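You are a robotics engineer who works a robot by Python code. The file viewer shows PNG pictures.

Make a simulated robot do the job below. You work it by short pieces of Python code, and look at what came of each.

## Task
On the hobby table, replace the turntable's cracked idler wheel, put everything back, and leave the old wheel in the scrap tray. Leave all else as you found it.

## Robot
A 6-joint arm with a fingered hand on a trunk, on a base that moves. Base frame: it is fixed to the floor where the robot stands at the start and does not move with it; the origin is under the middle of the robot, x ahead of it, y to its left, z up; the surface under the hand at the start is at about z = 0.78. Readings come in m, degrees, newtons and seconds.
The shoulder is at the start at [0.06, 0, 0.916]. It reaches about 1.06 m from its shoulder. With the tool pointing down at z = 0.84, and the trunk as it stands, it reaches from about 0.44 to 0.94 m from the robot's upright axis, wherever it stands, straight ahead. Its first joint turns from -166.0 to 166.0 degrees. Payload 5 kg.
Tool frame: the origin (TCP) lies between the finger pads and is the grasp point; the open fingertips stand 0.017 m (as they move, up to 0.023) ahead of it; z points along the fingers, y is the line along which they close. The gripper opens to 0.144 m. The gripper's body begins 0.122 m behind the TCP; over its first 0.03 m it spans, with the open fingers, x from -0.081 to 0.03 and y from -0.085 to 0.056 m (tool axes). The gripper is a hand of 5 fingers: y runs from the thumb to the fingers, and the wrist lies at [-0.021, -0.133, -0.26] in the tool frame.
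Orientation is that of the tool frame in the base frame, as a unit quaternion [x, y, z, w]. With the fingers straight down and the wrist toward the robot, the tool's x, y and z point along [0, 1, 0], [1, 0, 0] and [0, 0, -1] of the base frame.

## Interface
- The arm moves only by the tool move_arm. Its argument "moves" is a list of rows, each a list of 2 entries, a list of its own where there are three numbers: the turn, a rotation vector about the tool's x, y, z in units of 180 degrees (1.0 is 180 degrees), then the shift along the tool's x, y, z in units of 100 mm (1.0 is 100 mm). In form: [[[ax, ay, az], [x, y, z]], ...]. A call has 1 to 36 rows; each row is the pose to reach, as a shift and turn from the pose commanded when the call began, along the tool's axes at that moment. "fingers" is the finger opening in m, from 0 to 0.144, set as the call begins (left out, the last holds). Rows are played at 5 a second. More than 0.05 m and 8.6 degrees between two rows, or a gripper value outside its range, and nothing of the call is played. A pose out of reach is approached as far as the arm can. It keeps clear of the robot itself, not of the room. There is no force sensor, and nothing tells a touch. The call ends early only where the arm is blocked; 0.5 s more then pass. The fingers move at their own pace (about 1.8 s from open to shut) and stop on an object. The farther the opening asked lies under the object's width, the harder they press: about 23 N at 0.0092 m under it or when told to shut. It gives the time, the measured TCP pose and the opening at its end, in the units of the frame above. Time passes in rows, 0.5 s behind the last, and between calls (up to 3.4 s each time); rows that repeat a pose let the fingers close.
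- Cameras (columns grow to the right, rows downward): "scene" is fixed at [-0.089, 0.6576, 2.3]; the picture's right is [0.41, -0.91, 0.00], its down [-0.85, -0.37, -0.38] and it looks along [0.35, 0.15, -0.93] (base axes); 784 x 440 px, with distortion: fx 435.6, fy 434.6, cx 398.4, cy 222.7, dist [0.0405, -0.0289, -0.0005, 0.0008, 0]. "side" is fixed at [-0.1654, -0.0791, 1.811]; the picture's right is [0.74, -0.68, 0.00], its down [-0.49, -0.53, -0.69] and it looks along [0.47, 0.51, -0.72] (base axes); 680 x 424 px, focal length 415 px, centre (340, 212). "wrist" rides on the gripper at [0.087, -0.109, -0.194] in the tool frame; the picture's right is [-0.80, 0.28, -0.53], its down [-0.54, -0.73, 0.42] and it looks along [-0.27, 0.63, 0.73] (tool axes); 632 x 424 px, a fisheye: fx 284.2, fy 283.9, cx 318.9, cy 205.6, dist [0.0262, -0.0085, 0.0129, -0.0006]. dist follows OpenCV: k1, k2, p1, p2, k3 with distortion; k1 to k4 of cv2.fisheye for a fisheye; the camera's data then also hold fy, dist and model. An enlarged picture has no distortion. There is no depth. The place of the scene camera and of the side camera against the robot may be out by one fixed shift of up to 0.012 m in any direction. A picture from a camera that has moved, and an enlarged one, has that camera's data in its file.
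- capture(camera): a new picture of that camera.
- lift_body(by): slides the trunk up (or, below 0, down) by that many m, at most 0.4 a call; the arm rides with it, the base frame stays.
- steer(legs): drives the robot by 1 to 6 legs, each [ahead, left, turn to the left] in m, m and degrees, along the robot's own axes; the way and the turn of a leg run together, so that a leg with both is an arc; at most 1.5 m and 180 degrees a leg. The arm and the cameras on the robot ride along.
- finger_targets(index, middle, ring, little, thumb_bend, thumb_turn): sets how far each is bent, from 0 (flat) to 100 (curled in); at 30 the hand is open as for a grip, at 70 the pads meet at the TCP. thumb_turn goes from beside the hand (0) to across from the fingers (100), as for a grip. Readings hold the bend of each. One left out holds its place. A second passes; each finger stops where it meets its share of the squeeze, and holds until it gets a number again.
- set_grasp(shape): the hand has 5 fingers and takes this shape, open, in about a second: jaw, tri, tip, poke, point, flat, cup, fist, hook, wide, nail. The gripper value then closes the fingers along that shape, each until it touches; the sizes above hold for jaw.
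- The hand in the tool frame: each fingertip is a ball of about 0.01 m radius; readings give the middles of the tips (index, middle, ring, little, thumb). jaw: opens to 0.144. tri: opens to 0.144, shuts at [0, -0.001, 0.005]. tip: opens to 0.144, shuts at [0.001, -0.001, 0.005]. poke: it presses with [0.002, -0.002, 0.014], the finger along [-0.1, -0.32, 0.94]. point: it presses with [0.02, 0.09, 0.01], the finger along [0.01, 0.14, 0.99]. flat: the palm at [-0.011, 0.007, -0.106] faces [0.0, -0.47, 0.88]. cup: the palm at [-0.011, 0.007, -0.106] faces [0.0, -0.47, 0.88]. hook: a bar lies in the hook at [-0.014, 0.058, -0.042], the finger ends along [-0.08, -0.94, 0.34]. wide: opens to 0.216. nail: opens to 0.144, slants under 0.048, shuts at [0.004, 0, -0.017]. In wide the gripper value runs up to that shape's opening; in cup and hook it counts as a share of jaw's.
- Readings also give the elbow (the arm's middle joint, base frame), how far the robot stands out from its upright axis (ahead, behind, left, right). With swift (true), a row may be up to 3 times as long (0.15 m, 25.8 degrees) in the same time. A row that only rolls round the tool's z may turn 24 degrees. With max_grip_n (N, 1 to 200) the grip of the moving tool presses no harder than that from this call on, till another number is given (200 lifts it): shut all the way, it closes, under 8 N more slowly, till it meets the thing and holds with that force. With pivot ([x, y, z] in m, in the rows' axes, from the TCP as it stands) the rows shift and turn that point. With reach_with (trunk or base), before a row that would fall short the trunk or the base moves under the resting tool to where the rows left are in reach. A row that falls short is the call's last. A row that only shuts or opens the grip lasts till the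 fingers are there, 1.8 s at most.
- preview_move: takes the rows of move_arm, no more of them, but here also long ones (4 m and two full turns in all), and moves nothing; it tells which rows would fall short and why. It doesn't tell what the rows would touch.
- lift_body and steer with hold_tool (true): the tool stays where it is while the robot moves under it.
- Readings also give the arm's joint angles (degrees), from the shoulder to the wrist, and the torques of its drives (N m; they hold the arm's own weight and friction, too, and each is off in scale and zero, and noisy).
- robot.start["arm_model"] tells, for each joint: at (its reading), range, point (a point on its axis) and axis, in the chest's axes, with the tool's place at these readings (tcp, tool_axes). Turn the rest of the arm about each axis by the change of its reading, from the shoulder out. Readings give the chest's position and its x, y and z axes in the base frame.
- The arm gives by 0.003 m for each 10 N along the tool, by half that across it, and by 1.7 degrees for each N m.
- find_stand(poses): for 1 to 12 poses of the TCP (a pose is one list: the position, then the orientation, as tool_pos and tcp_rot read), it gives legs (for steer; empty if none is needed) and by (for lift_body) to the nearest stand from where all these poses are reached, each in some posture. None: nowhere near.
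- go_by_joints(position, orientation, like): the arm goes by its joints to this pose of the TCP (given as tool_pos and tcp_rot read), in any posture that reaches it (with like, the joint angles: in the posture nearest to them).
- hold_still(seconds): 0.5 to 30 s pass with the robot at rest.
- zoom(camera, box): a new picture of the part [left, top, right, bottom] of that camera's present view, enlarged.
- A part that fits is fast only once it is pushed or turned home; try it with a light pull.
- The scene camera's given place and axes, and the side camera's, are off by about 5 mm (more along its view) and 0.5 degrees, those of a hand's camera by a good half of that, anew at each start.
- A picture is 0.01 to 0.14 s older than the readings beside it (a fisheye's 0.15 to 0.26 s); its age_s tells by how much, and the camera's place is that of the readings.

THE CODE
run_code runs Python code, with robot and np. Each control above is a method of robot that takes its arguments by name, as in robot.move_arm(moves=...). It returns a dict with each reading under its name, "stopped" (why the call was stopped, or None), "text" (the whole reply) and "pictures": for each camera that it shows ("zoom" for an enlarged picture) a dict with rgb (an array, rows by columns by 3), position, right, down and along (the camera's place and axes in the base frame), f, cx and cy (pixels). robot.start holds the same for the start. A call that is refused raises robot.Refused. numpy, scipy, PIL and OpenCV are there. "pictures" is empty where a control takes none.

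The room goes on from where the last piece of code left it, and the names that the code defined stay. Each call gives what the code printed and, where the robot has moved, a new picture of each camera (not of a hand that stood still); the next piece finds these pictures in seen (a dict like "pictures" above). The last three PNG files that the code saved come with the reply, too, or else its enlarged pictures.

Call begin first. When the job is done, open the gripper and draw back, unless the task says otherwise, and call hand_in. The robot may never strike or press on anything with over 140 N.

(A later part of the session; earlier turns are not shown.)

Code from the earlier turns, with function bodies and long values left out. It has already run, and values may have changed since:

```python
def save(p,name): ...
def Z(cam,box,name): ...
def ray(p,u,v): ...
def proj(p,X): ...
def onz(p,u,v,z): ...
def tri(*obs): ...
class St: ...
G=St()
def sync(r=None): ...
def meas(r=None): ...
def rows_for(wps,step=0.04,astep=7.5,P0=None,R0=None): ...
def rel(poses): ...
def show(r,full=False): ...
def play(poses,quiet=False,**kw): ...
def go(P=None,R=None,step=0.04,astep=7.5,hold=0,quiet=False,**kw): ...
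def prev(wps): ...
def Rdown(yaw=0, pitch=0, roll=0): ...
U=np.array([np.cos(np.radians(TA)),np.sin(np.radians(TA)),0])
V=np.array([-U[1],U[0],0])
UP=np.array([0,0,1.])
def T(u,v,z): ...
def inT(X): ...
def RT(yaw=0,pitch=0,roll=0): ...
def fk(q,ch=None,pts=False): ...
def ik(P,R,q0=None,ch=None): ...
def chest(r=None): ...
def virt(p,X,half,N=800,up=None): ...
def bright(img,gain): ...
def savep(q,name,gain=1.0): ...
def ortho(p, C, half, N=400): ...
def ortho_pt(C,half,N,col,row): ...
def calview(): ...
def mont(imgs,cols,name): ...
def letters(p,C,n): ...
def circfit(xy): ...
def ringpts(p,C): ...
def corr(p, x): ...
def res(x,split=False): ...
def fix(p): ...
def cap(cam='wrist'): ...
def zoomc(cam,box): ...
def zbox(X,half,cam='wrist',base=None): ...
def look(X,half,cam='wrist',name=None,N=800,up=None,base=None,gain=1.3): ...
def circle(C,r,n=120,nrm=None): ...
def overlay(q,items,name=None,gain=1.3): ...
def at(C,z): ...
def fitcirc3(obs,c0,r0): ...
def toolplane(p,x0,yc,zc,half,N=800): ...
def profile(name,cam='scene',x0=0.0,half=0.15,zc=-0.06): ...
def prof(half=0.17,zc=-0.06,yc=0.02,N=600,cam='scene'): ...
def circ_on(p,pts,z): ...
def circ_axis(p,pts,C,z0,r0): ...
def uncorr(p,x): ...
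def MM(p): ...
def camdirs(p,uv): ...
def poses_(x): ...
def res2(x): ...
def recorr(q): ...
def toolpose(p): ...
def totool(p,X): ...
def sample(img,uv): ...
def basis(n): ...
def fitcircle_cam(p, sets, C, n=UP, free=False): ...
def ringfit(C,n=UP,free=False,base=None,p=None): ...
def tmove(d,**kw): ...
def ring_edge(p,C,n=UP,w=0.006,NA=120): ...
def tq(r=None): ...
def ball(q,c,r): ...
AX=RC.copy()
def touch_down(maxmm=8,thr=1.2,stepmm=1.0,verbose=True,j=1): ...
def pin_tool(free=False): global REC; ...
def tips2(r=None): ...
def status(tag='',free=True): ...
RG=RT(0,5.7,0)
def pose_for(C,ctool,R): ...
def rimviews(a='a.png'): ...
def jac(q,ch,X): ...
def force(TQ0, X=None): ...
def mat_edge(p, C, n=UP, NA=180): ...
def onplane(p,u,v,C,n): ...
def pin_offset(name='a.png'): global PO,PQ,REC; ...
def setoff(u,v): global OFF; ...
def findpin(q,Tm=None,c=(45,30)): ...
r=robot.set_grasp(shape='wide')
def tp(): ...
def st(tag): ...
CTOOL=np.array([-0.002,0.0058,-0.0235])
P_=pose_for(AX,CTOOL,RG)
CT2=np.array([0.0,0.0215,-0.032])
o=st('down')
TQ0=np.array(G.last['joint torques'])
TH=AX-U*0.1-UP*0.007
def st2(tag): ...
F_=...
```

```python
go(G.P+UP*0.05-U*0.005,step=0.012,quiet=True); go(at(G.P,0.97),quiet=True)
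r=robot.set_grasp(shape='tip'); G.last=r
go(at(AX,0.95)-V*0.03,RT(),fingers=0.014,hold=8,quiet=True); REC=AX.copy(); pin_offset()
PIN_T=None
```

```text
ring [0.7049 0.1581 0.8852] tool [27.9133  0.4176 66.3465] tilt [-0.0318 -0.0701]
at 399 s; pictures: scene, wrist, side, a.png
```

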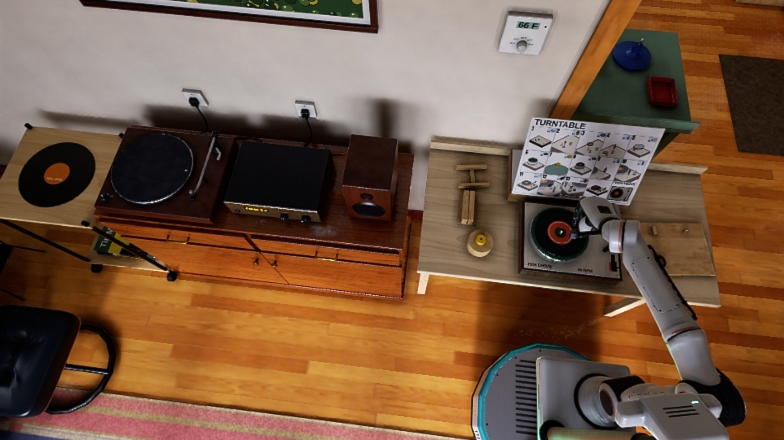

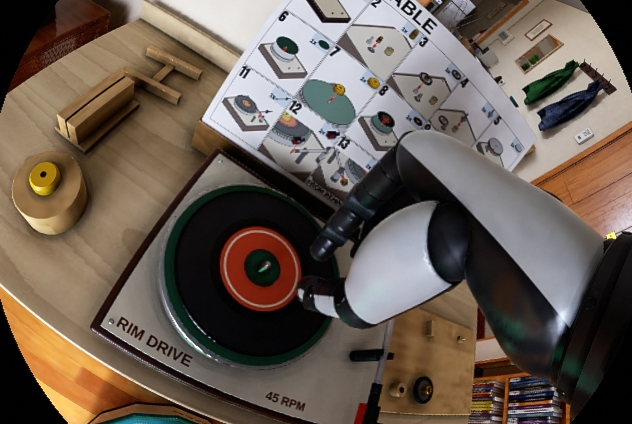

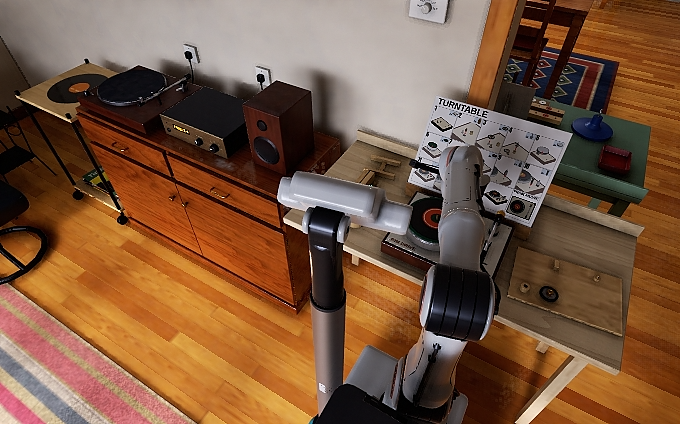

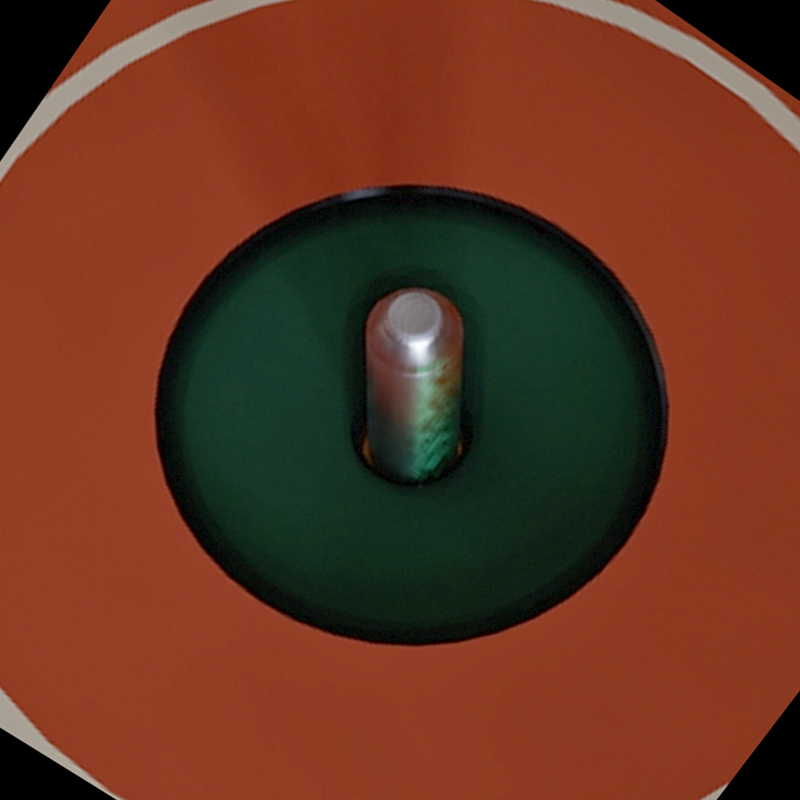

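```python
setoff(413,312)
def center_on_pin(PTt,tol=(0.0003,0.0006,0.0004),n=8,verbose=False):
    PTt=np.array(PTt)
    for i in range(n):
        o=pin_tool(); e=o['pin']-PTt
        if verbose: print('  e',(e*1000).round(2))
        if np.all(np.abs(e)<tol): break
        tmove(e*(1.0 if np.abs(e).max()>0.002 else 0.7),step=0.008,hold=2,quiet=True)
    return o
BOX=None
def quickpic():
    return zoomc('wrist',BOX)
def fit_quick(p,ctool):
    P,R=toolpose(p); o=ringfit(P+R.apply(ctool),free=True,p=p); return o
def hang_test(x0,F,z0=0.0166,y0=-0.0012,dur=20,dt=1.0,lift=0.006,R=None,close=None):
    global BOX,TQ0
    R=R or RT()
    go(pose_for(AX,[x0,y0,z0+0.02],R)-U*0.001,R,fingers=0.014,max_grip_n=200,hold=2,quiet=True)
    o=pin_tool(); tmove(o['pin']-[x0,y0,z0+0.004],step=0.008,hold=2,quiet=True)
    o=center_on_pin([x0,y0,z0]); TQ0=np.array(G.last['joint torques']); print('start',(o['pin']*1000).round(2))
    b=cap(); c=proj(b,o['c']); BOX=[int(c[0]-62),int(c[1]-62),int(c[0]+62),int(c[1]+62)]
    ct=o['tool']; offt=o['pin']-o['tool']
    if close: close()
    else: go(hold=5,fingers=0.0,max_grip_n=F,quiet=True)
    def log(tag):
        nonlocal ct
        oo=fit_quick(quickpic(),ct); ct=oo['tool']; t=np.array(G.last['fingertips'])*1000
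        print(f"{tag} t={G.last['time_s']:.1f} pin {((ct+offt)*1000).round(2)} tilt {np.degrees(inT(oo['n'])[:2]).round(1)} F {force(TQ0,AX)} I {t[0].round(0)} M {t[1].round(0)} T {t[4].round(0)}")
        return ct+offt
    p0=log('closed'); Pg=G.P.copy()
    go(G.P+UP*lift,step=0.003,quiet=True); log('lift'); t0=G.last['time_s']
    while G.last['time_s']-t0<dur:
        G.last=robot.hold_still(seconds=dt); p=log('hang')
        if p[2]-p0[2]>0.0028 or abs(p[0]-p0[0])>0.003: break
    go(Pg+UP*max(0.0,p[2]-p0[2]),step=0.003,quiet=True)
    go(hold=4,fingers=0.012,quiet=True)
    go(G.P+UP*0.03,step=0.01,hold=1,quiet=True)
hang_test(0.0005,13)
pin_offset()
```

```text
pin-ring mm [-1.0483  0.6107  0.    ]
start [ 0.35 -1.18 16.91]
closed t=403.8 pin [ 0.09 -1.6  16.03] tilt [ 0.1 -0.1] F [-1.3 -1.2  1.5] I [ 1. 10.  6.] M [-12.  -4. -83.] T [ -0. -12.   4.]
lift t=404.6 pin [ 0.03 -1.59 17.14] tilt [ 0.1 -0.6] F [-1.2 -0.2 11.7] I [ 1. 10.  6.] M [-12.  -3. -85.] T [  0. -12.   4.]
hang t=405.6 pin [-0.14 -1.64 17.3 ] tilt [ 0.6 -0.2] F [-1.1 -0.3 11.5] I [ 1. 10.  6.] M [-12.  -3. -85.] T [  0. -12.   4.]
hang t=406.6 pin [-0.13 -1.64 17.27] tilt [ 0.6 -0.2] F [-0.6 -0.1 10.8] I [ 1. 10.  6.] M [-12.  -3. -85.] T [  0. -12.   4.]
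hang t=407.6 pin [-0.12 -1.65 17.24] tilt [ 0.7 -0.2] F [-1.  -0.4 11.2] I [ 1. 10.  6.] M [-12.  -3. -85.] T [  0. -12.   4.]
hang t=408.6 pin [-0.12 -1.66 17.23] tilt [ 0.7 -0.2] F [-1.1 -0.3 11.2] I [ 1. 10.  6.] M [-12.  -3. -85.] T [  0. -12.   4.]
hang t=409.6 pin [-0.12 -1.65 17.25] tilt [ 0.6 -0.2] F [-1.   0.1 11. ] I [ 1. 10.  6.] M [-12.  -3. -85.] T [  0. -12.   4.]
hang t=410.6 pin [-0.12 -1.65 17.25] tilt [ 0.6 -0.2] F [-0.8 -0.2 11.1] I [ 1. 10.  6.] M [-12.  -3. -85.] T [  0. -12.   4.]
hang t=411.6 pin [ 0.09 -1.74 17.29] tilt [ 0.6 -0. ] F [-0.7 -0.1 11.1] I [ 1. 10.  6.] M [-12.  -3. -85.] T [  1. -13.   5.]
hang t=412.6 pin [ 0.09 -1.75 17.29] tilt [ 0.6 -0. ] F [-0.6  0.  10.8] I [ 1. 10.  6.] M [-12.  -3. -85.] T [  1. -13.   5.]
hang t=413.6 pin [ 0.08 -1.76 17.29] tilt [ 0.6 -0. ] F [-1.  -0.5 11.5] I [ 1. 10.  6.] M [-12.  -3. -85.] T [  1. -13.   5.]
hang t=414.6 pin [ 0.09 -1.77 17.27] tilt [ 0.6 -0.1] F [-0.8 -0.1 11.2] I [ 1. 10.  6.] M [-12.  -3. -85.] T [  1. -13.   5.]
hang t=415.6 pin [ 0.08 -1.77 17.27] tilt [ 0.6 -0. ] F [-0.9 -0.3 11.4] I [ 1. 10.  6.] M [-12.  -3. -85.] T [  1. -13.   5.]
hang t=416.6 pin [ 0.08 -1.77 17.27] tilt [ 0.6 -0. ] F [-0.8 -0.2 11.4] I [ 1. 10.  6.] M [-12.  -3. -85.] T [  1. -13.   5.]
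hang t=417.6 pin [ 0.09 -1.77 17.28] tilt [ 0.6 -0. ] F [-0.9 -0.2 11.2] I [ 1. 10.  6.] M [-12.  -3. -85.] T [  1. -13.   5.]
hang t=418.6 pin [ 0.08 -1.76 17.27] tilt [ 0.6 -0. ] F [-1.1 -0.2 11.3] I [ 1. 10.  6.] M [-12.  -3. -85.] T [  1. -13.   5.]
hang t=419.6 pin [-0.13 -1.63 17.27] tilt [ 0.7 -0.2] F [-0.9 -0.5 11.3] I [ 1. 10.  6.] M [-12.  -3. -85.] T [  0. -12.   4.]
hang t=420.6 pin [-0.17 -1.63 17.21] tilt [ 0.7 -0.3] F [-0.8 -0.2 11.1] I [ 1. 10.  6.] M [-12.  -3. -85.] T [  0. -12.   4.]
hang t=421.6 pin [-0.18 -1.61 17.25] tilt [ 0.7 -0.3] F [-1.2 -0.2 11.3] I [ 1. 10.  6.] M [-12.  -3. -85.] T [  0. -12.   4.]
hang t=422.6 pin [ 0.56 -1.31 17.41] tilt [1.2 0.3] F [-0.9 -0.3 10.9] I [3. 9. 6.] M [-12.  -3. -85.] T [  2. -12.   5.]
hang t=423.6 pin [ 0.55 -1.26 17.47] tilt [1.3 0.3] F [-1.  -0.1 11.5] I [3. 9. 6.] M [-12.  -3. -85.] T [  2. -12.   5.]
hang t=424.6 pin [ 0.53 -1.2  17.58] tilt [1.2 0.2] F [-1.  -0.2 11.2] I [3. 9. 6.] M [-12.  -3. -85.] T [  2. -12.   5.]
ring [0.7041 0.1573 0.8866] tool [-0.4988 -0.5607 45.4536] tilt [ 0.0773 -0.0796]
at 428 s; pictures: scene, wrist, side, a.png
```

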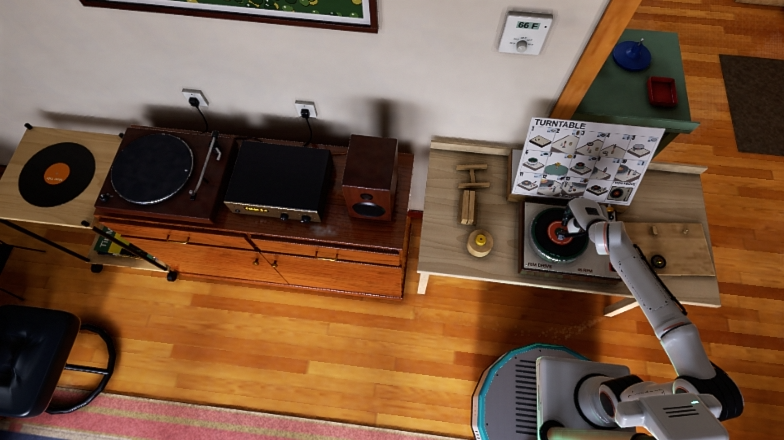

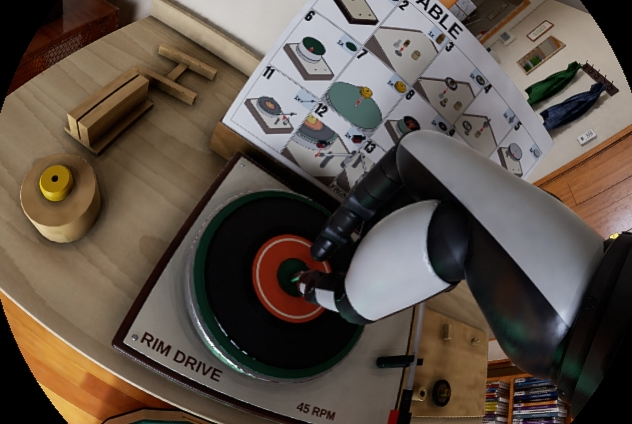

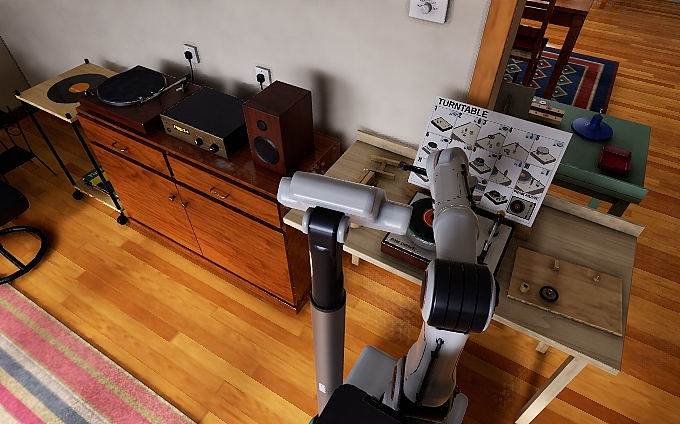

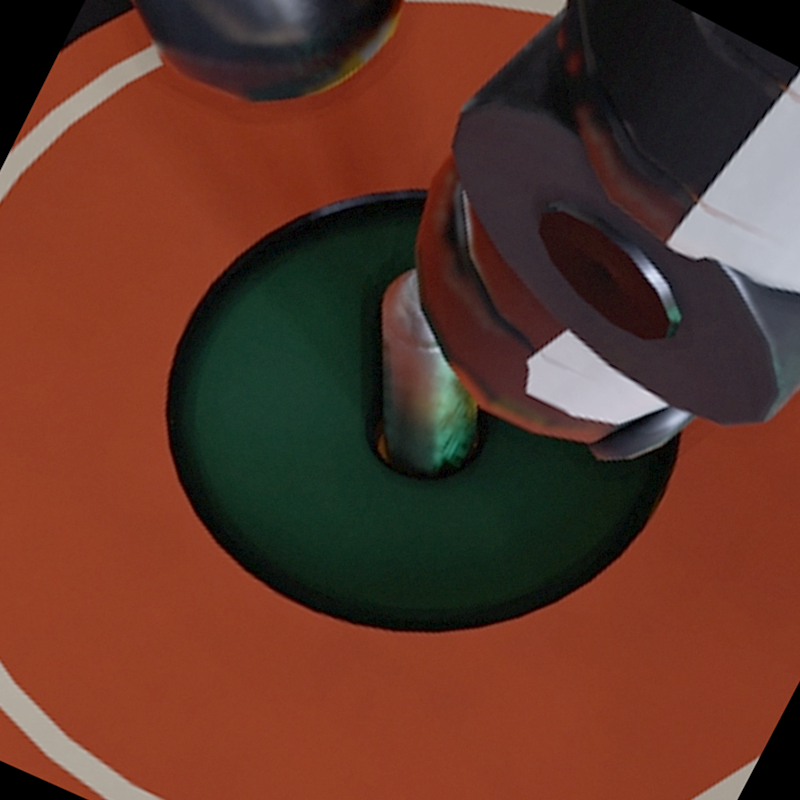

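```python
for dv in (-0.03,-0.02,-0.04):
    go(at(AX,0.95)+V*dv,RT(),hold=3,quiet=True); o=ringfit(REC,free=True); REC=o['c']; print(inT(REC),o['tool']*1000,np.degrees(inT(o['n'])[:2]))
pin_offset('a.png')
q=look(AX+T(-0.085,0.03,-0.03),0.045,name='b.png')
```

```text
[0.7039 0.1579 0.8834] [28.3657 -0.3002 66.1866] [0.058  0.0627]
[0.7062 0.159  0.8837] [17.7916 -0.3538 65.8365] [ 0.0175 -0.2087]
[0.7055 0.1594 0.8822] [38.228   0.509  66.8587] [ 0.0403 -0.0324]
ring [0.7055 0.1594 0.8823] tool [38.2255  0.4646 66.7821] tilt [ 0.083 -0.001]
at 431 s; pictures: scene, wrist, side, a.png, b.png
```

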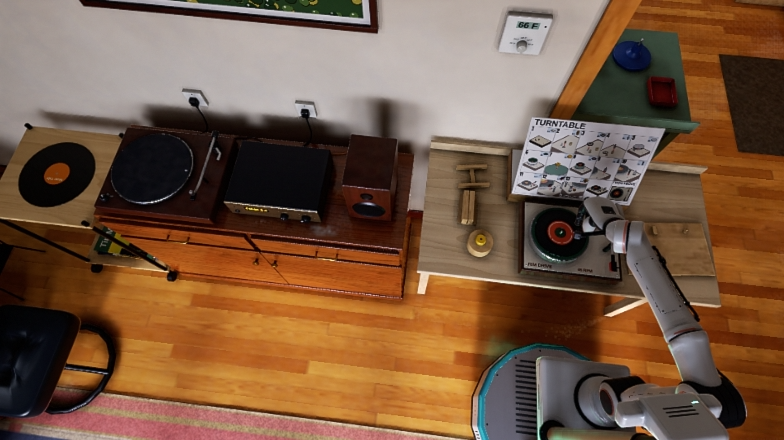

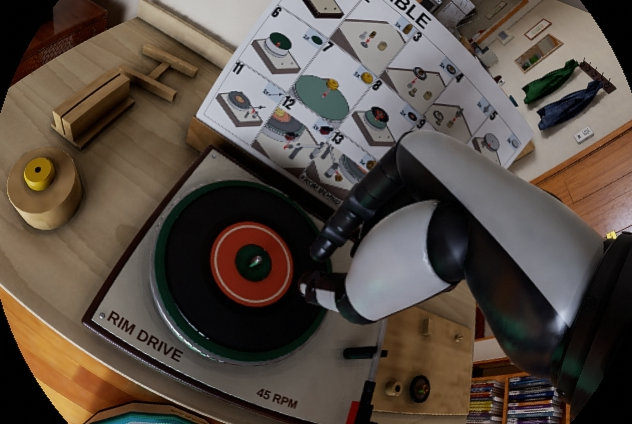

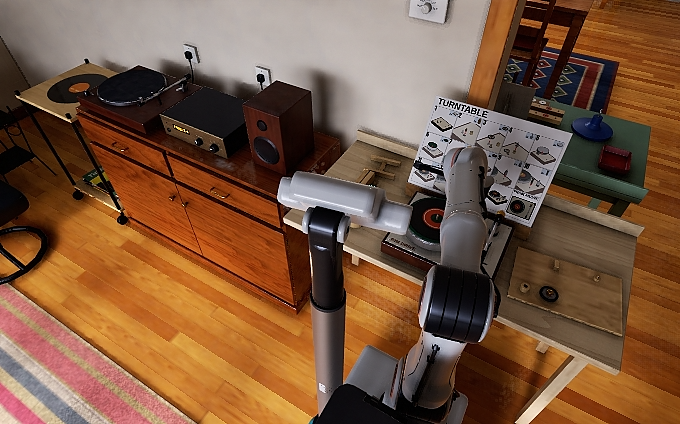

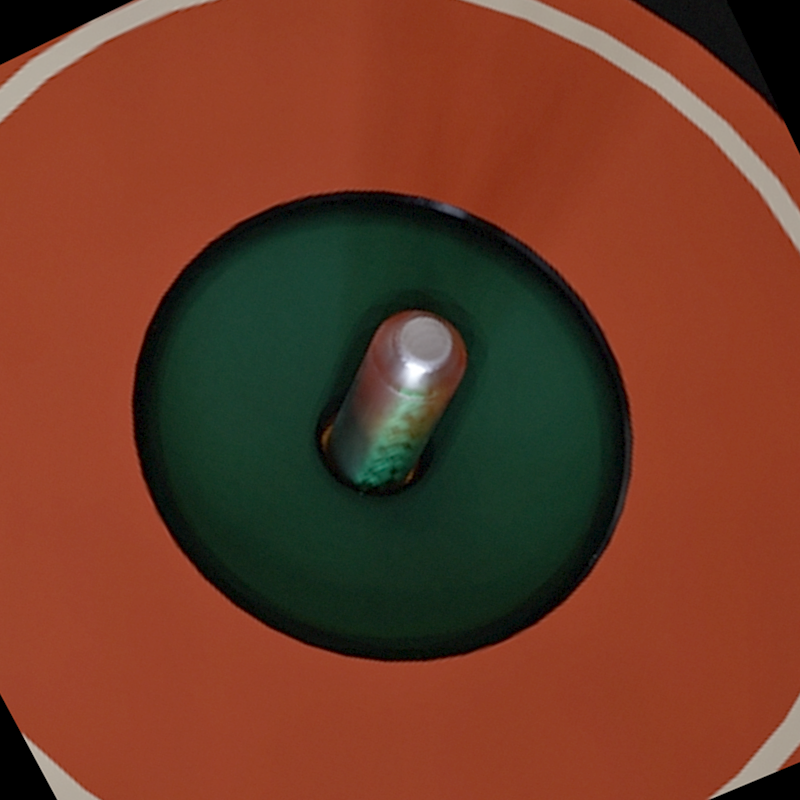

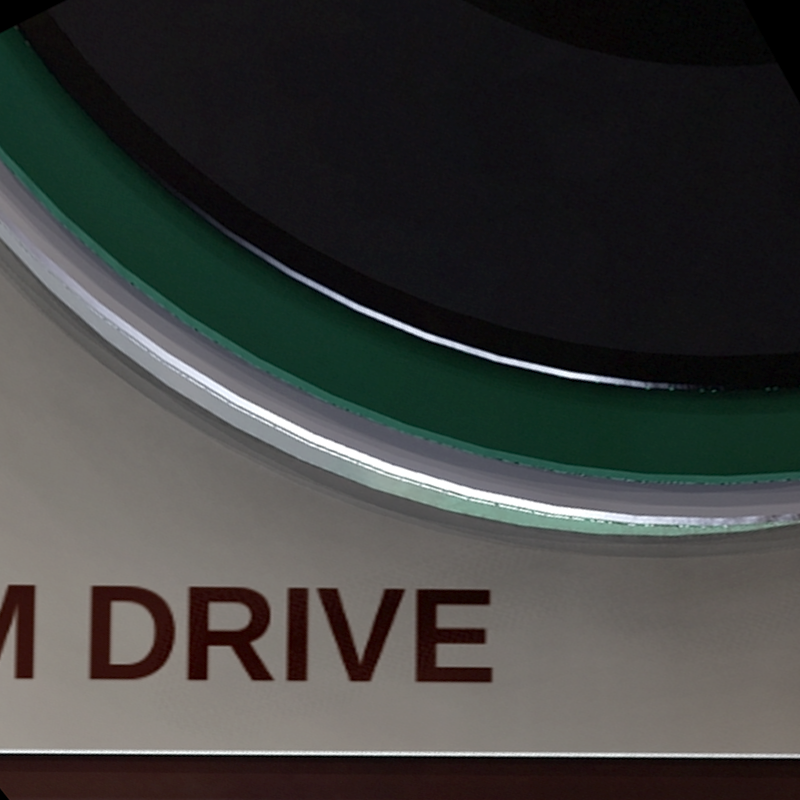

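```python
setoff(424,343)
def grab_pin(C,x0=0.0003,F=14,z0=0.0166,y0=-0.0013,R=None):
    global BOX,TQ0,CT_,OFFT,REC
    R=R or RT()
    go(pose_for(C,[x0,y0,z0+0.02],R)-U*0.001,R,fingers=0.014,max_grip_n=200,hold=2,quiet=True)
    o=pin_tool(); tmove(o['pin']-[x0,y0,z0+0.004],step=0.008,hold=2,quiet=True)
    o=center_on_pin([x0,y0,z0]); TQ0=np.array(G.last['joint torques']); print('start',(o['pin']*1000).round(2))
    b=cap(); c=proj(b,o['c']); BOX=[int(c[0]-62),int(c[1]-62),int(c[0]+62),int(c[1]+62)]
    CT_=o['tool']; OFFT=o['pin']-o['tool']
    go(hold=5,fingers=0.0,max_grip_n=F,quiet=True)
    return hlog('closed')
def hlog(tag,f=True):
    global CT_,HO
    oo=fit_quick(quickpic(),CT_); CT_=oo['tool']; HO=oo; t=np.array(G.last['fingertips'])*1000
    print(f"{tag} t={G.last['time_s']:.1f} pin {((CT_+OFFT)*1000).round(2)} tilt {np.degrees(inT(oo['n'])[:2]).round(1)} k {oo['k']} F {force(TQ0) if f else ''} I {t[0].round(0)} T {t[4].round(0)} w {G.last['width']}")
    return CT_+OFFT
p0=grab_pin(AX,F=15); Pg=G.P.copy()
go(G.P+UP*0.006,step=0.003,hold=2,quiet=True); p1=hlog('lift')
for i in range(3):
    G.last=robot.hold_still(seconds=2); p=hlog('hang15')
for F_ in (13,11,10,9,8,7,6):
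    if p[2]-p1[2]>0.0015 or abs(p[0]-p1[0])>0.002: break
    go(hold=5,fingers=0.0,max_grip_n=F_,quiet=True); p=hlog('F%d'%F_)
go(Pg+UP*max(0.0,p[2]-p0[2]),step=0.003,quiet=True)
go(hold=4,fingers=0.012,quiet=True)
go(G.P+UP*0.03,step=0.01,hold=1,quiet=True)
go(at(AX,0.95)-V*0.025,RT(),hold=3,quiet=True,max_grip_n=200); pin_offset()
```

```text
pin-ring mm [-1.5277  0.6118  0.    ]
start [ 0.41 -1.43 16.48]
closed t=435.6 pin [ 0.35 -1.91 16.34] tilt [ 0.1 -0.1] k 86 F [-0.8 -0.1  0.2] I [ 2. 11.  6.] T [  0. -14.   4.] w 0.0029
lift t=436.9 pin [-1.15 -2.11 25.07] tilt [ 0.1 -0.3] k 87 F [ 0.9 -1.6 -5.1] I [1. 8. 5.] T [  1. -10.   3.] w 0.005
hang15 t=438.9 pin [-1.2  -2.32 24.85] tilt [ 0.  -0.3] k 87 F [ 0.3 -1.7 -4.3] I [1. 8. 5.] T [  1. -10.   3.] w 0.0051
hang15 t=440.9 pin [-1.2  -2.31 24.88] tilt [ 0.  -0.3] k 87 F [ 0.5 -1.7 -4.4] I [1. 8. 5.] T [  1. -10.   3.] w 0.0051
hang15 t=442.9 pin [-1.2  -2.31 24.87] tilt [ 0.  -0.3] k 87 F [ 0.4 -1.7 -4.4] I [1. 8. 5.] T [  1. -10.   3.] w 0.0051
F13 t=444.1 pin [-1.19 -2.32 24.86] tilt [ 0.  -0.3] k 87 F [ 0.5 -1.8 -4.4] I [1. 8. 5.] T [  1. -10.   3.] w 0.0051
F11 t=445.4 pin [-1.3  -2.34 25.23] tilt [ 0.1 -0.3] k 87 F [ 0.8 -1.9 -5.5] I [1. 8. 5.] T [  1. -10.   3.] w 0.0029
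F10 t=446.7 pin [-1.31 -2.34 25.28] tilt [ 0.  -0.3] k 87 F [ 0.6 -2.1 -5.2] I [1. 8. 5.] T [  1. -10.   3.] w 0.0029
F9 t=448.0 pin [-1.3  -2.36 25.25] tilt [ 0.1 -0.3] k 87 F [ 0.7 -2.1 -5.4] I [1. 8. 5.] T [  1. -10.   3.] w 0.0029
F8 t=449.3 pin [-1.35 -2.45 25.31] tilt [-0.  -0.3] k 87 F [ 0.2 -2.3 -5.2] I [2. 8. 5.] T [  1. -10.   3.] w 0.003
F7 t=450.6 pin [-1.31 -2.49 25.26] tilt [ 0.  -0.3] k 87 F [ 0.2 -2.1 -5.2] I [2. 8. 5.] T [  1. -10.   3.] w 0.003
F6 t=451.9 pin [-1.31 -2.5  25.26] tilt [ 0.  -0.3] k 87 F [ 0.  -2.1 -5.2] I [2. 8. 5.] T [  1. -10.   3.] w 0.003
ring [0.7058 0.1587 0.8837] tool [23.014   0.3498 66.5036] tilt [-0.0009 -0.0088]
at 457 s; pictures: scene, wrist, side, a.png
```

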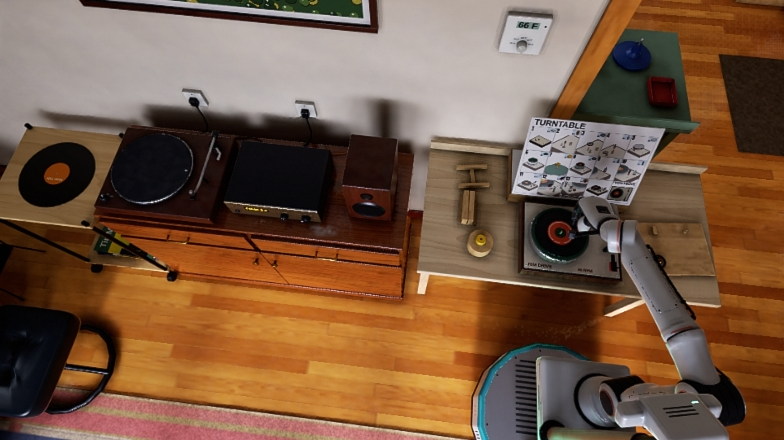

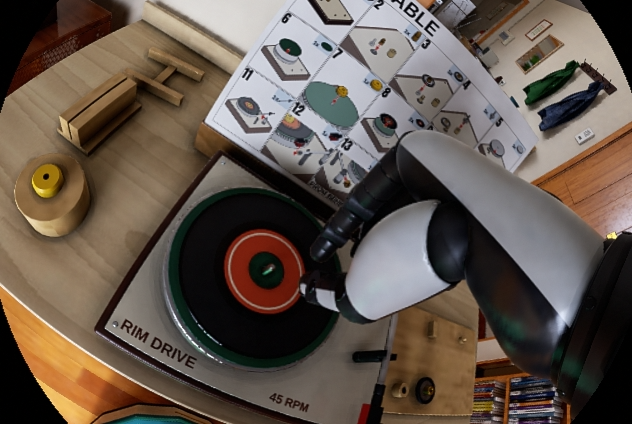

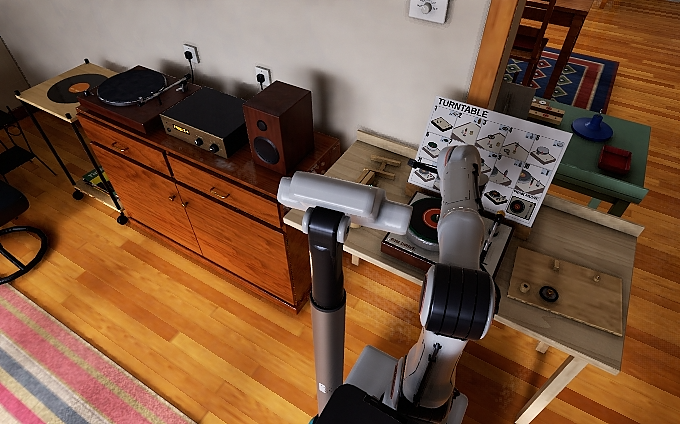

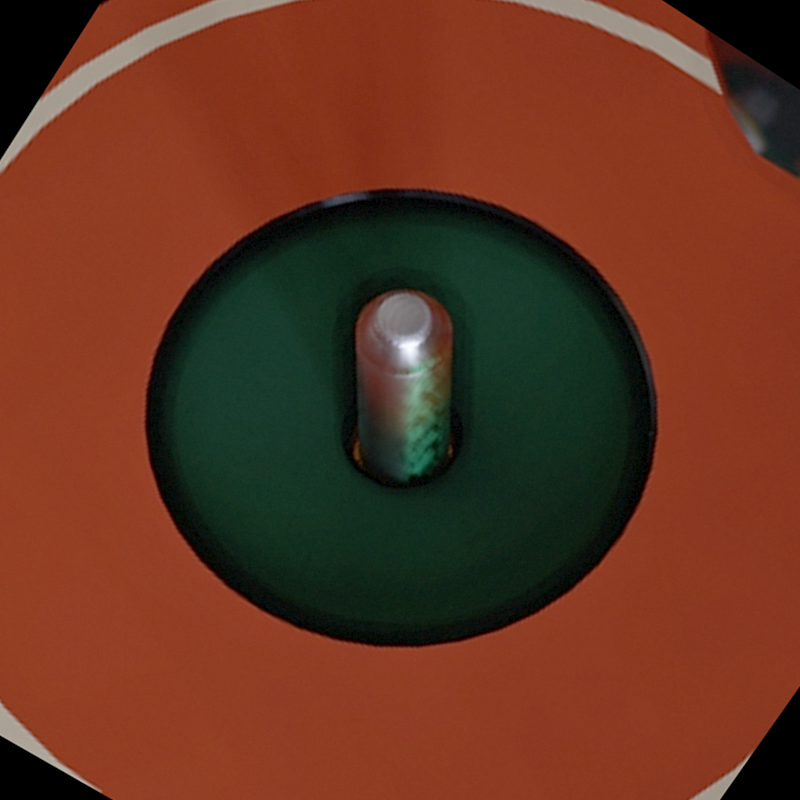

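```python
p=cap()
from PIL import Image
Image.fromarray(p['rgb']).save('a.png')
Image.fromarray(robot.capture(camera='side')['pictures']['side']['rgb']).save('b.png')
```

```text
at 457 s; pictures: a.png, b.png
```

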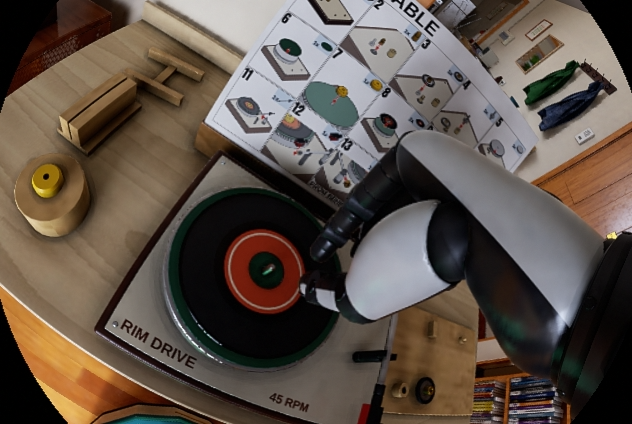

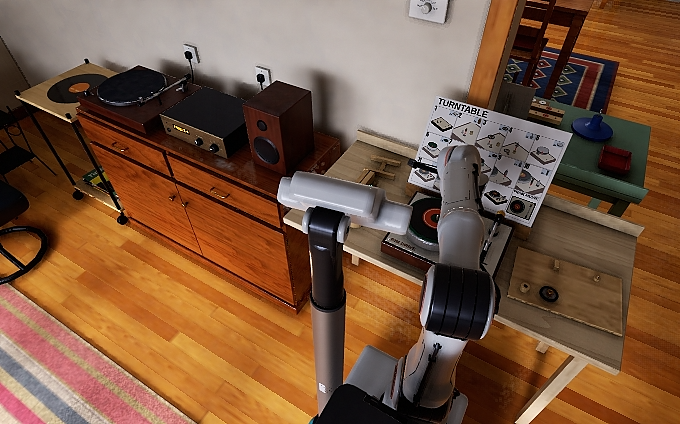

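```python
setoff(403,315)
z=zoomc('wrist',[400,80,540,200]); Image.fromarray(z['rgb']).save('a.png')
z=zoomc('wrist',[240,0,400,140]); Image.fromarray(z['rgb']).save('b.png')
z=zoomc('side',[470,120,560,200]); Image.fromarray(z['rgb']).save('c.png')
```

```text
pin-ring mm [-1.2314  0.4238  0.    ]
at 457 s; pictures: a.png, b.png, c.png
```

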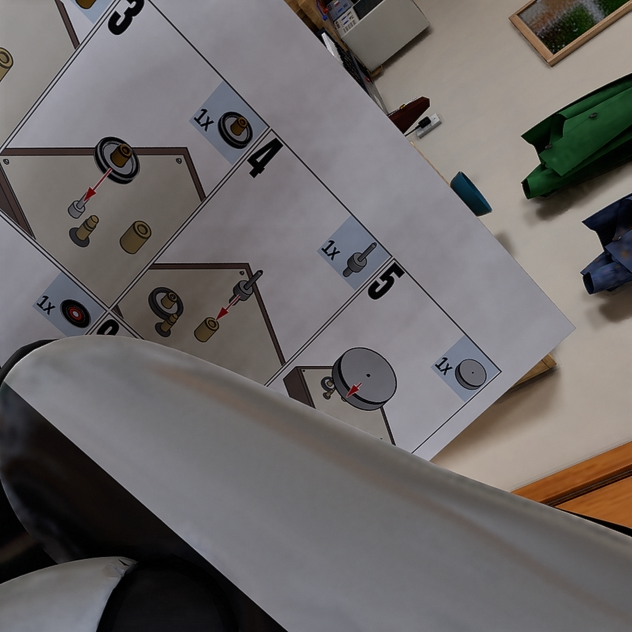

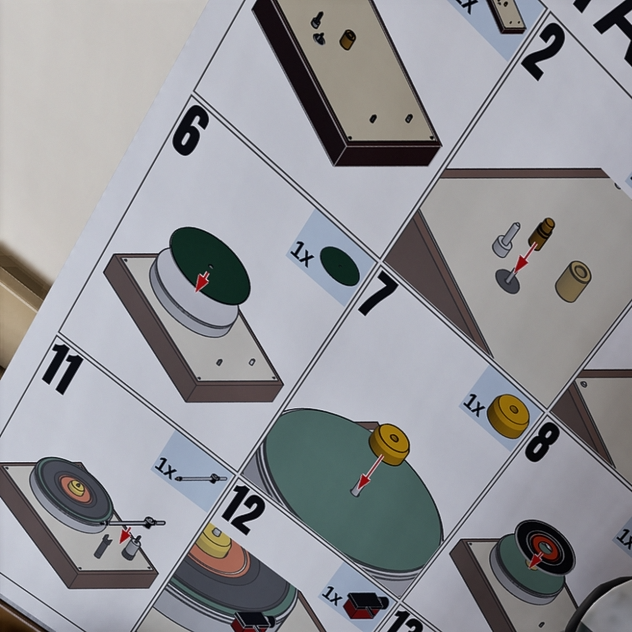

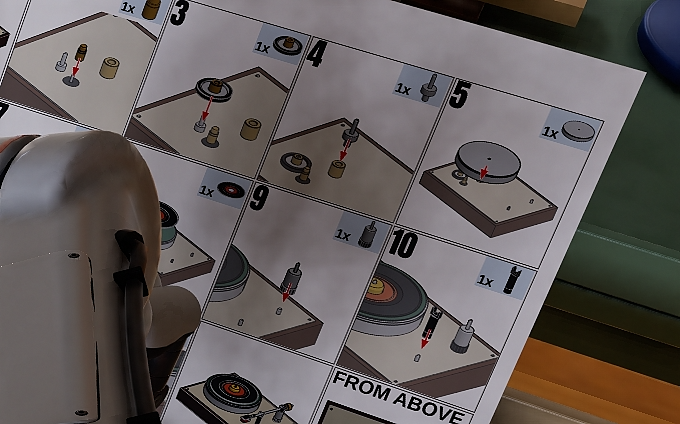

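```python
go(at(AX,0.98)-V*0.02,RT(),quiet=True)
G.last=robot.set_grasp(shape='tri')
def tips(r=None):
    r=r or G.last; t=np.array(r['fingertips'])*1000; return ' '.join(f"{n}({a[0]:.1f},{a[1]:.1f},{a[2]:.1f})" for n,a in zip('IMRLT',t))
print(tips(),G.last['bend'])
for w in (0.03,0.014,0.006,0.0):
    go(hold=4,fingers=w,max_grip_n=200,quiet=True); print(w,G.last['width'],tips(),G.last['bend'])
X=G.P+G.R.apply([0,0,0.005])
q=look(X,0.045,name='a.png',gain=1.8)
```

```text
I(11.3,78.0,6.4) M(-13.2,73.5,7.0) R(-34.6,-10.3,-79.1) L(-50.8,-11.2,-88.5) T(-0.3,-80.9,3.0) [31.0, 35.0, 95.0, 96.0, 32.0, 97.0]
0.03 0.0275 I(12.3,24.6,6.1) M(-12.6,25.1,5.1) R(-35.3,-9.6,-77.9) L(-50.8,-11.2,-88.5) T(0.0,-26.1,4.9) [61.0, 62.0, 95.0, 96.0, 63.0, 100.0]
0.014 0.0121 I(13.9,16.9,6.0) M(-11.4,16.7,6.1) R(-36.2,-9.7,-79.3) L(-50.8,-11.2,-88.5) T(0.2,-17.5,4.2) [66.0, 66.0, 95.0, 96.0, 67.0, 100.0]
0.006 0.0072 I(12.1,12.9,6.3) M(-12.5,13.4,5.1) R(-36.2,-9.7,-79.3) L(-51.9,-12.3,-88.1) T(0.1,-14.1,3.5) [68.0, 68.0, 95.0, 96.0, 68.0, 100.0]
0.0 0.0 I(13.1,5.1,4.4) M(-11.5,5.9,3.9) R(-34.7,-9.0,-91.0) L(-52.2,-9.5,-99.1) T(-0.3,-4.3,2.5) [71.0, 71.0, 100.0, 100.0, 72.0, 100.0]
at 467 s; pictures: scene, wrist, side, a.png
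```

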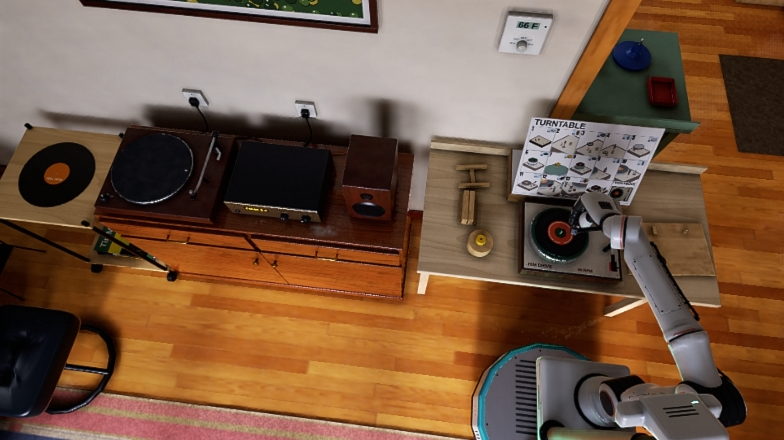

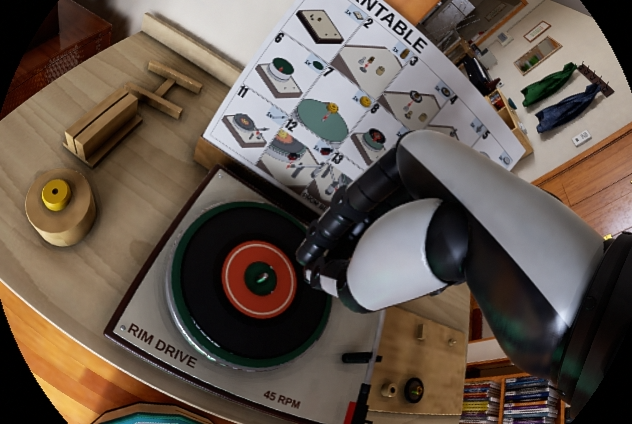

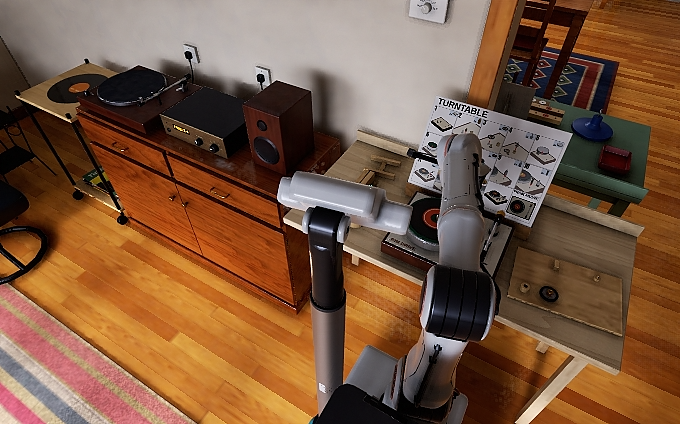

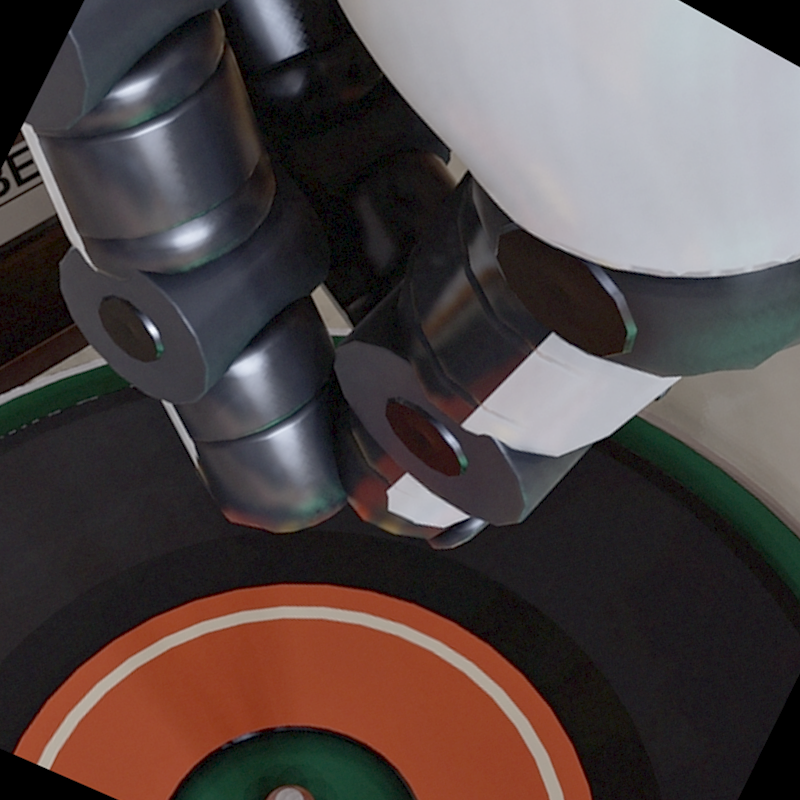

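```python
G.last=robot.set_grasp(shape='tip')
def approach_pin(C,x0=0.0005,z0=0.0166,y0=-0.0012,R=None,w=0.014):
    global BOX,TQ0,CT_,OFFT,REC
    R=R or RT()
    go(pose_for(C,[x0,y0,z0+0.02],R)-U*0.001,R,fingers=w,max_grip_n=200,hold=3,quiet=True)
    o=pin_tool(); tmove(o['pin']-[x0,y0,z0+0.004],step=0.008,hold=2,quiet=True)
    o=center_on_pin([x0,y0,z0]); TQ0=np.array(G.last['joint torques']); print('start',(o['pin']*1000).round(2))
    b=cap(); c=proj(b,o['c']); BOX=[int(c[0]-62),int(c[1]-62),int(c[0]+62),int(c[1]+62)]
    CT_=o['tool']; OFFT=o['pin']-o['tool']
    return o
go(hold=6,fingers=0.014,quiet=True)
o=approach_pin(AX)
b=cap(); c=proj(b,G.P+G.R.apply([0,0,0.0])); FB=[int(c[0]-40),int(c[1]-45),int(c[0]+40),int(c[1]+35)]
ims=[]
def fpic(): return zoomc('wrist',FB)['rgb']
ims.append(fpic()); hlog('open')
go(hold=5,fingers=0.008,quiet=True); hlog('8'); ims.append(fpic())
go(hold=5,fingers=0.002,quiet=True); hlog('2'); ims.append(fpic())
for i in range(3):
    G.last=robot.hold_still(seconds=1.5); hlog('hold')
ims.append(fpic())
mont([bright(i,2.0) for i in ims],2,'a.png')
```

```text
start [ 0.78 -0.93 16.41]
open t=475.0 pin [ 0.8  -1.   16.29] tilt [-0. -0.] k 86 F [0. 0. 0.] I [ 1. 16.  5.] T [ -0. -18.   4.] w 0.0143
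8 t=477.1 pin [ 0.79 -1.78 16.56] tilt [-0.1 -0. ] k 86 F [-0.5  0.1 -1.8] I [ 2. 11.  4.] T [ -0. -14.   4.] w 0.0076
2 t=479.0 pin [-4.27  1.25 14.87] tilt [ 2.3 -2.7] k 84 F [12.5 -8.8 -0.3] I [ 5. -7.  0.] T [-10.  -8.   2.] w 0.0
hold t=480.6 pin [-0.33  0.41 15.72] tilt [ 2.8 -1.7] k 85 F [ 9.3 -2.1 -1.8] I [ 5. -8. -1.] T [-9. -6.  1.] w 0.0
hold t=482.1 pin [-0.32  0.42 15.75] tilt [ 2.7 -1.8] k 85 F [10.  -2.1 -2.3] I [ 5. -8. -1.] T [-9. -6.  1.] w 0.0
hold t=483.6 pin [-0.32  0.43 15.75] tilt [ 2.7 -1.7] k 85 F [ 9.6 -2.2 -2.2] I [ 5. -8. -1.] T [-9. -6.  1.] w 0.0
at 484 s; pictures: scene, wrist, side, a.png
```

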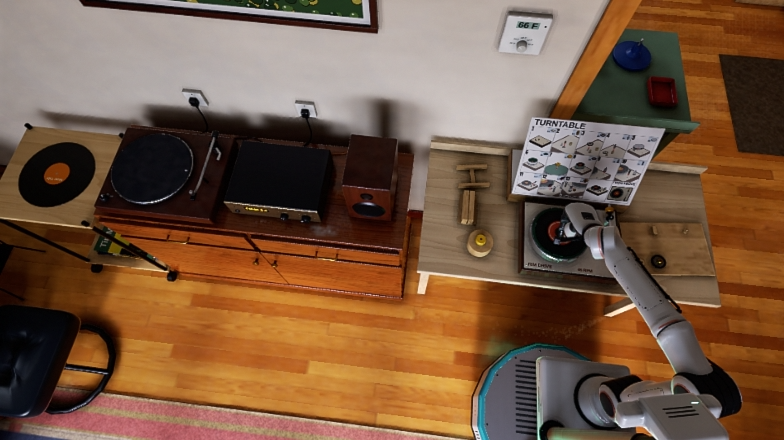

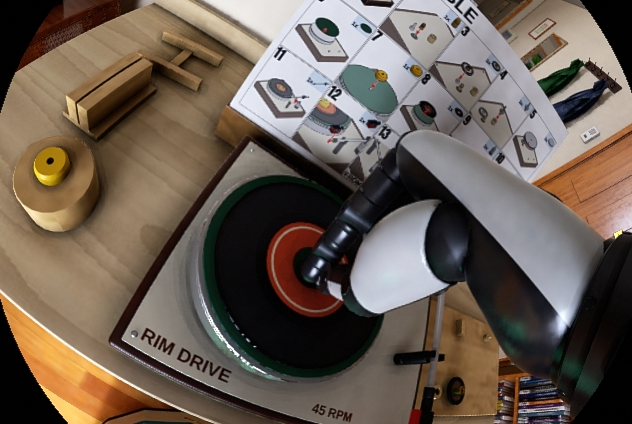

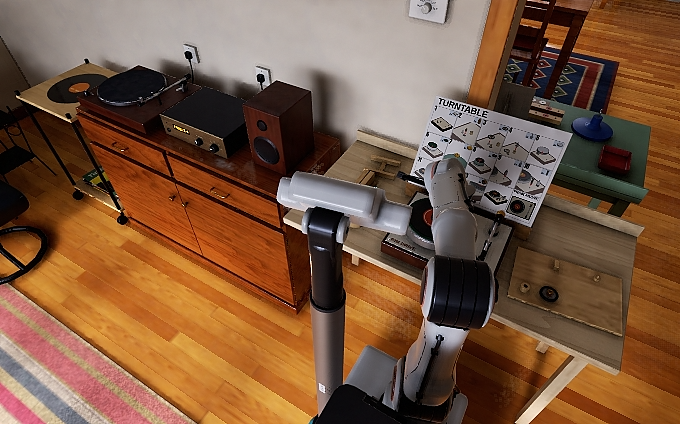

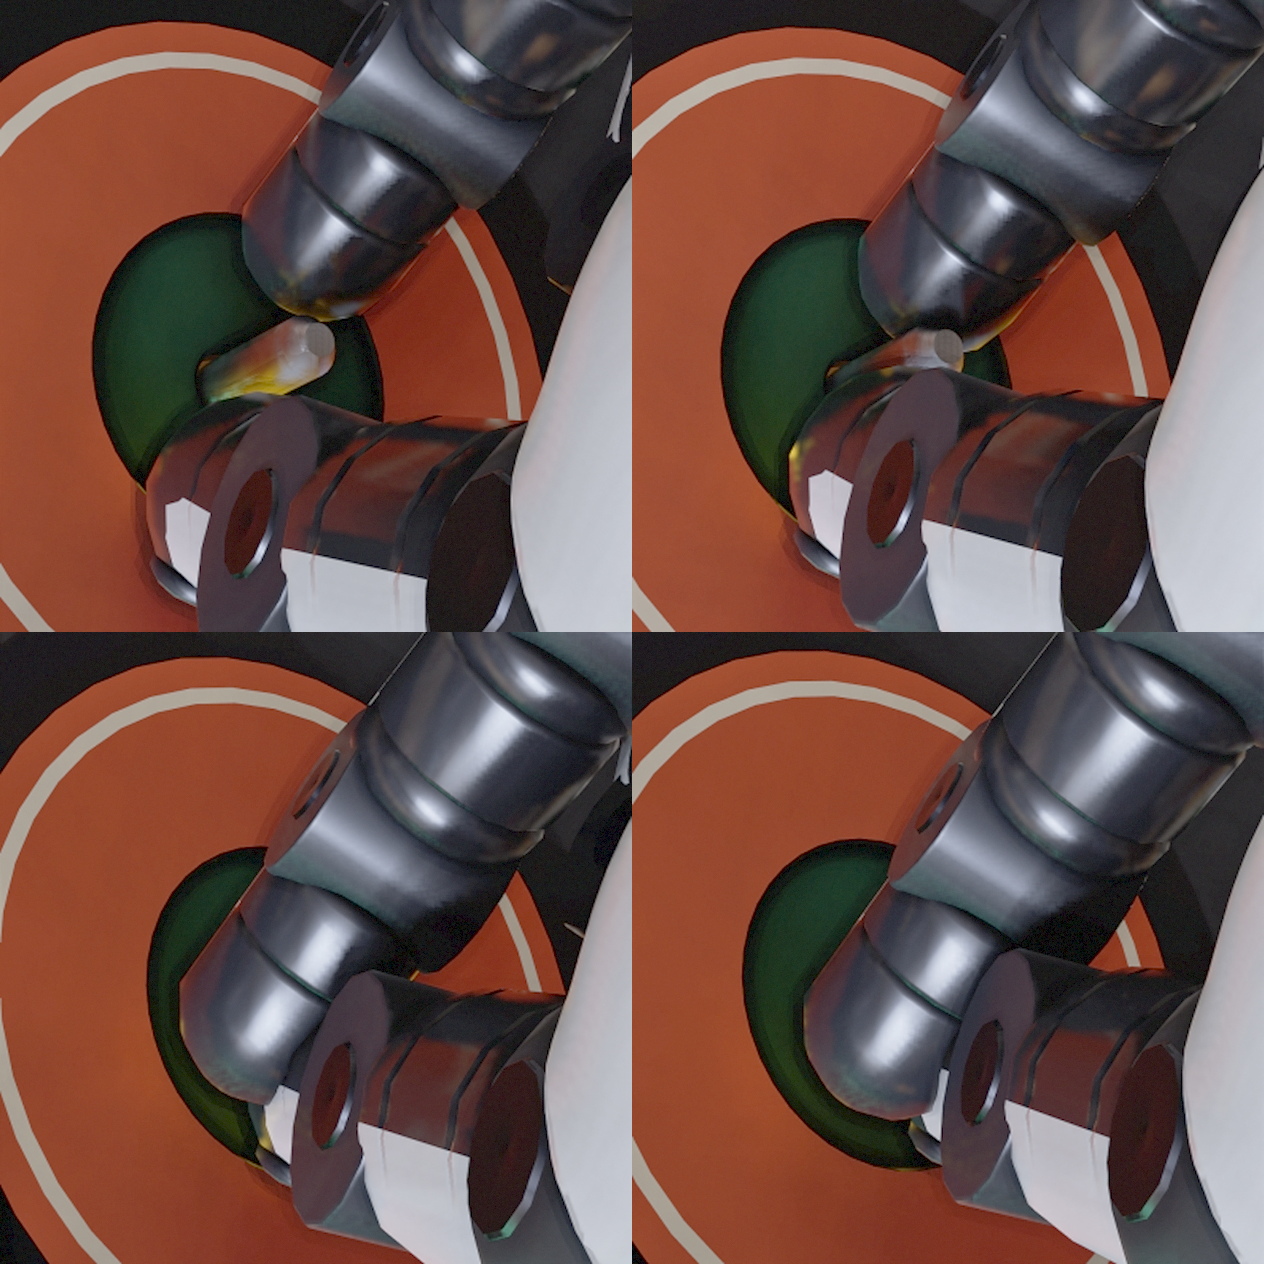

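```python
go(G.P-U*0.004+UP*0.002,step=0.002,hold=1,quiet=True); hlog('back')
go(G.P-U*0.002+UP*0.008,step=0.002,hold=1,quiet=True); hlog('up')
go(G.P+UP*0.012,step=0.004,hold=1,quiet=True); hlog('up2')
go(hold=4,fingers=0.014,quiet=True)
go(at(AX,0.95)-V*0.025,hold=3,quiet=True)
REC=AX.copy(); pin_offset()
```

```text
back t=484.9 pin [ 0.85  2.63 17.53] tilt [1.3 0. ] k 86 F [ 2.9  0.  -0.5] I [ 5. -8. -1.] T [-9. -3.  1.] w 0.0
up t=486.2 pin [ 0.9   3.27 25.01] tilt [-0.  -0.1] k 89 F [ 0.3  0.1 -1.4] I [  5. -10.  -1.] T [-9.  4. -2.] w 0.0
up2 t=487.2 pin [ 1.33  3.5  37.21] tilt [ 0.  -0.1] k 94 F [ 0.7  0.3 -1.7] I [  5. -10.  -1.] T [-9.  4. -2.] w 0.0
ring [0.7035 0.1584 0.8843] tool [24.4706 -1.652  66.8298] tilt [-0.0342  0.0652]
at 490 s; pictures: scene, wrist, side, a.png
```

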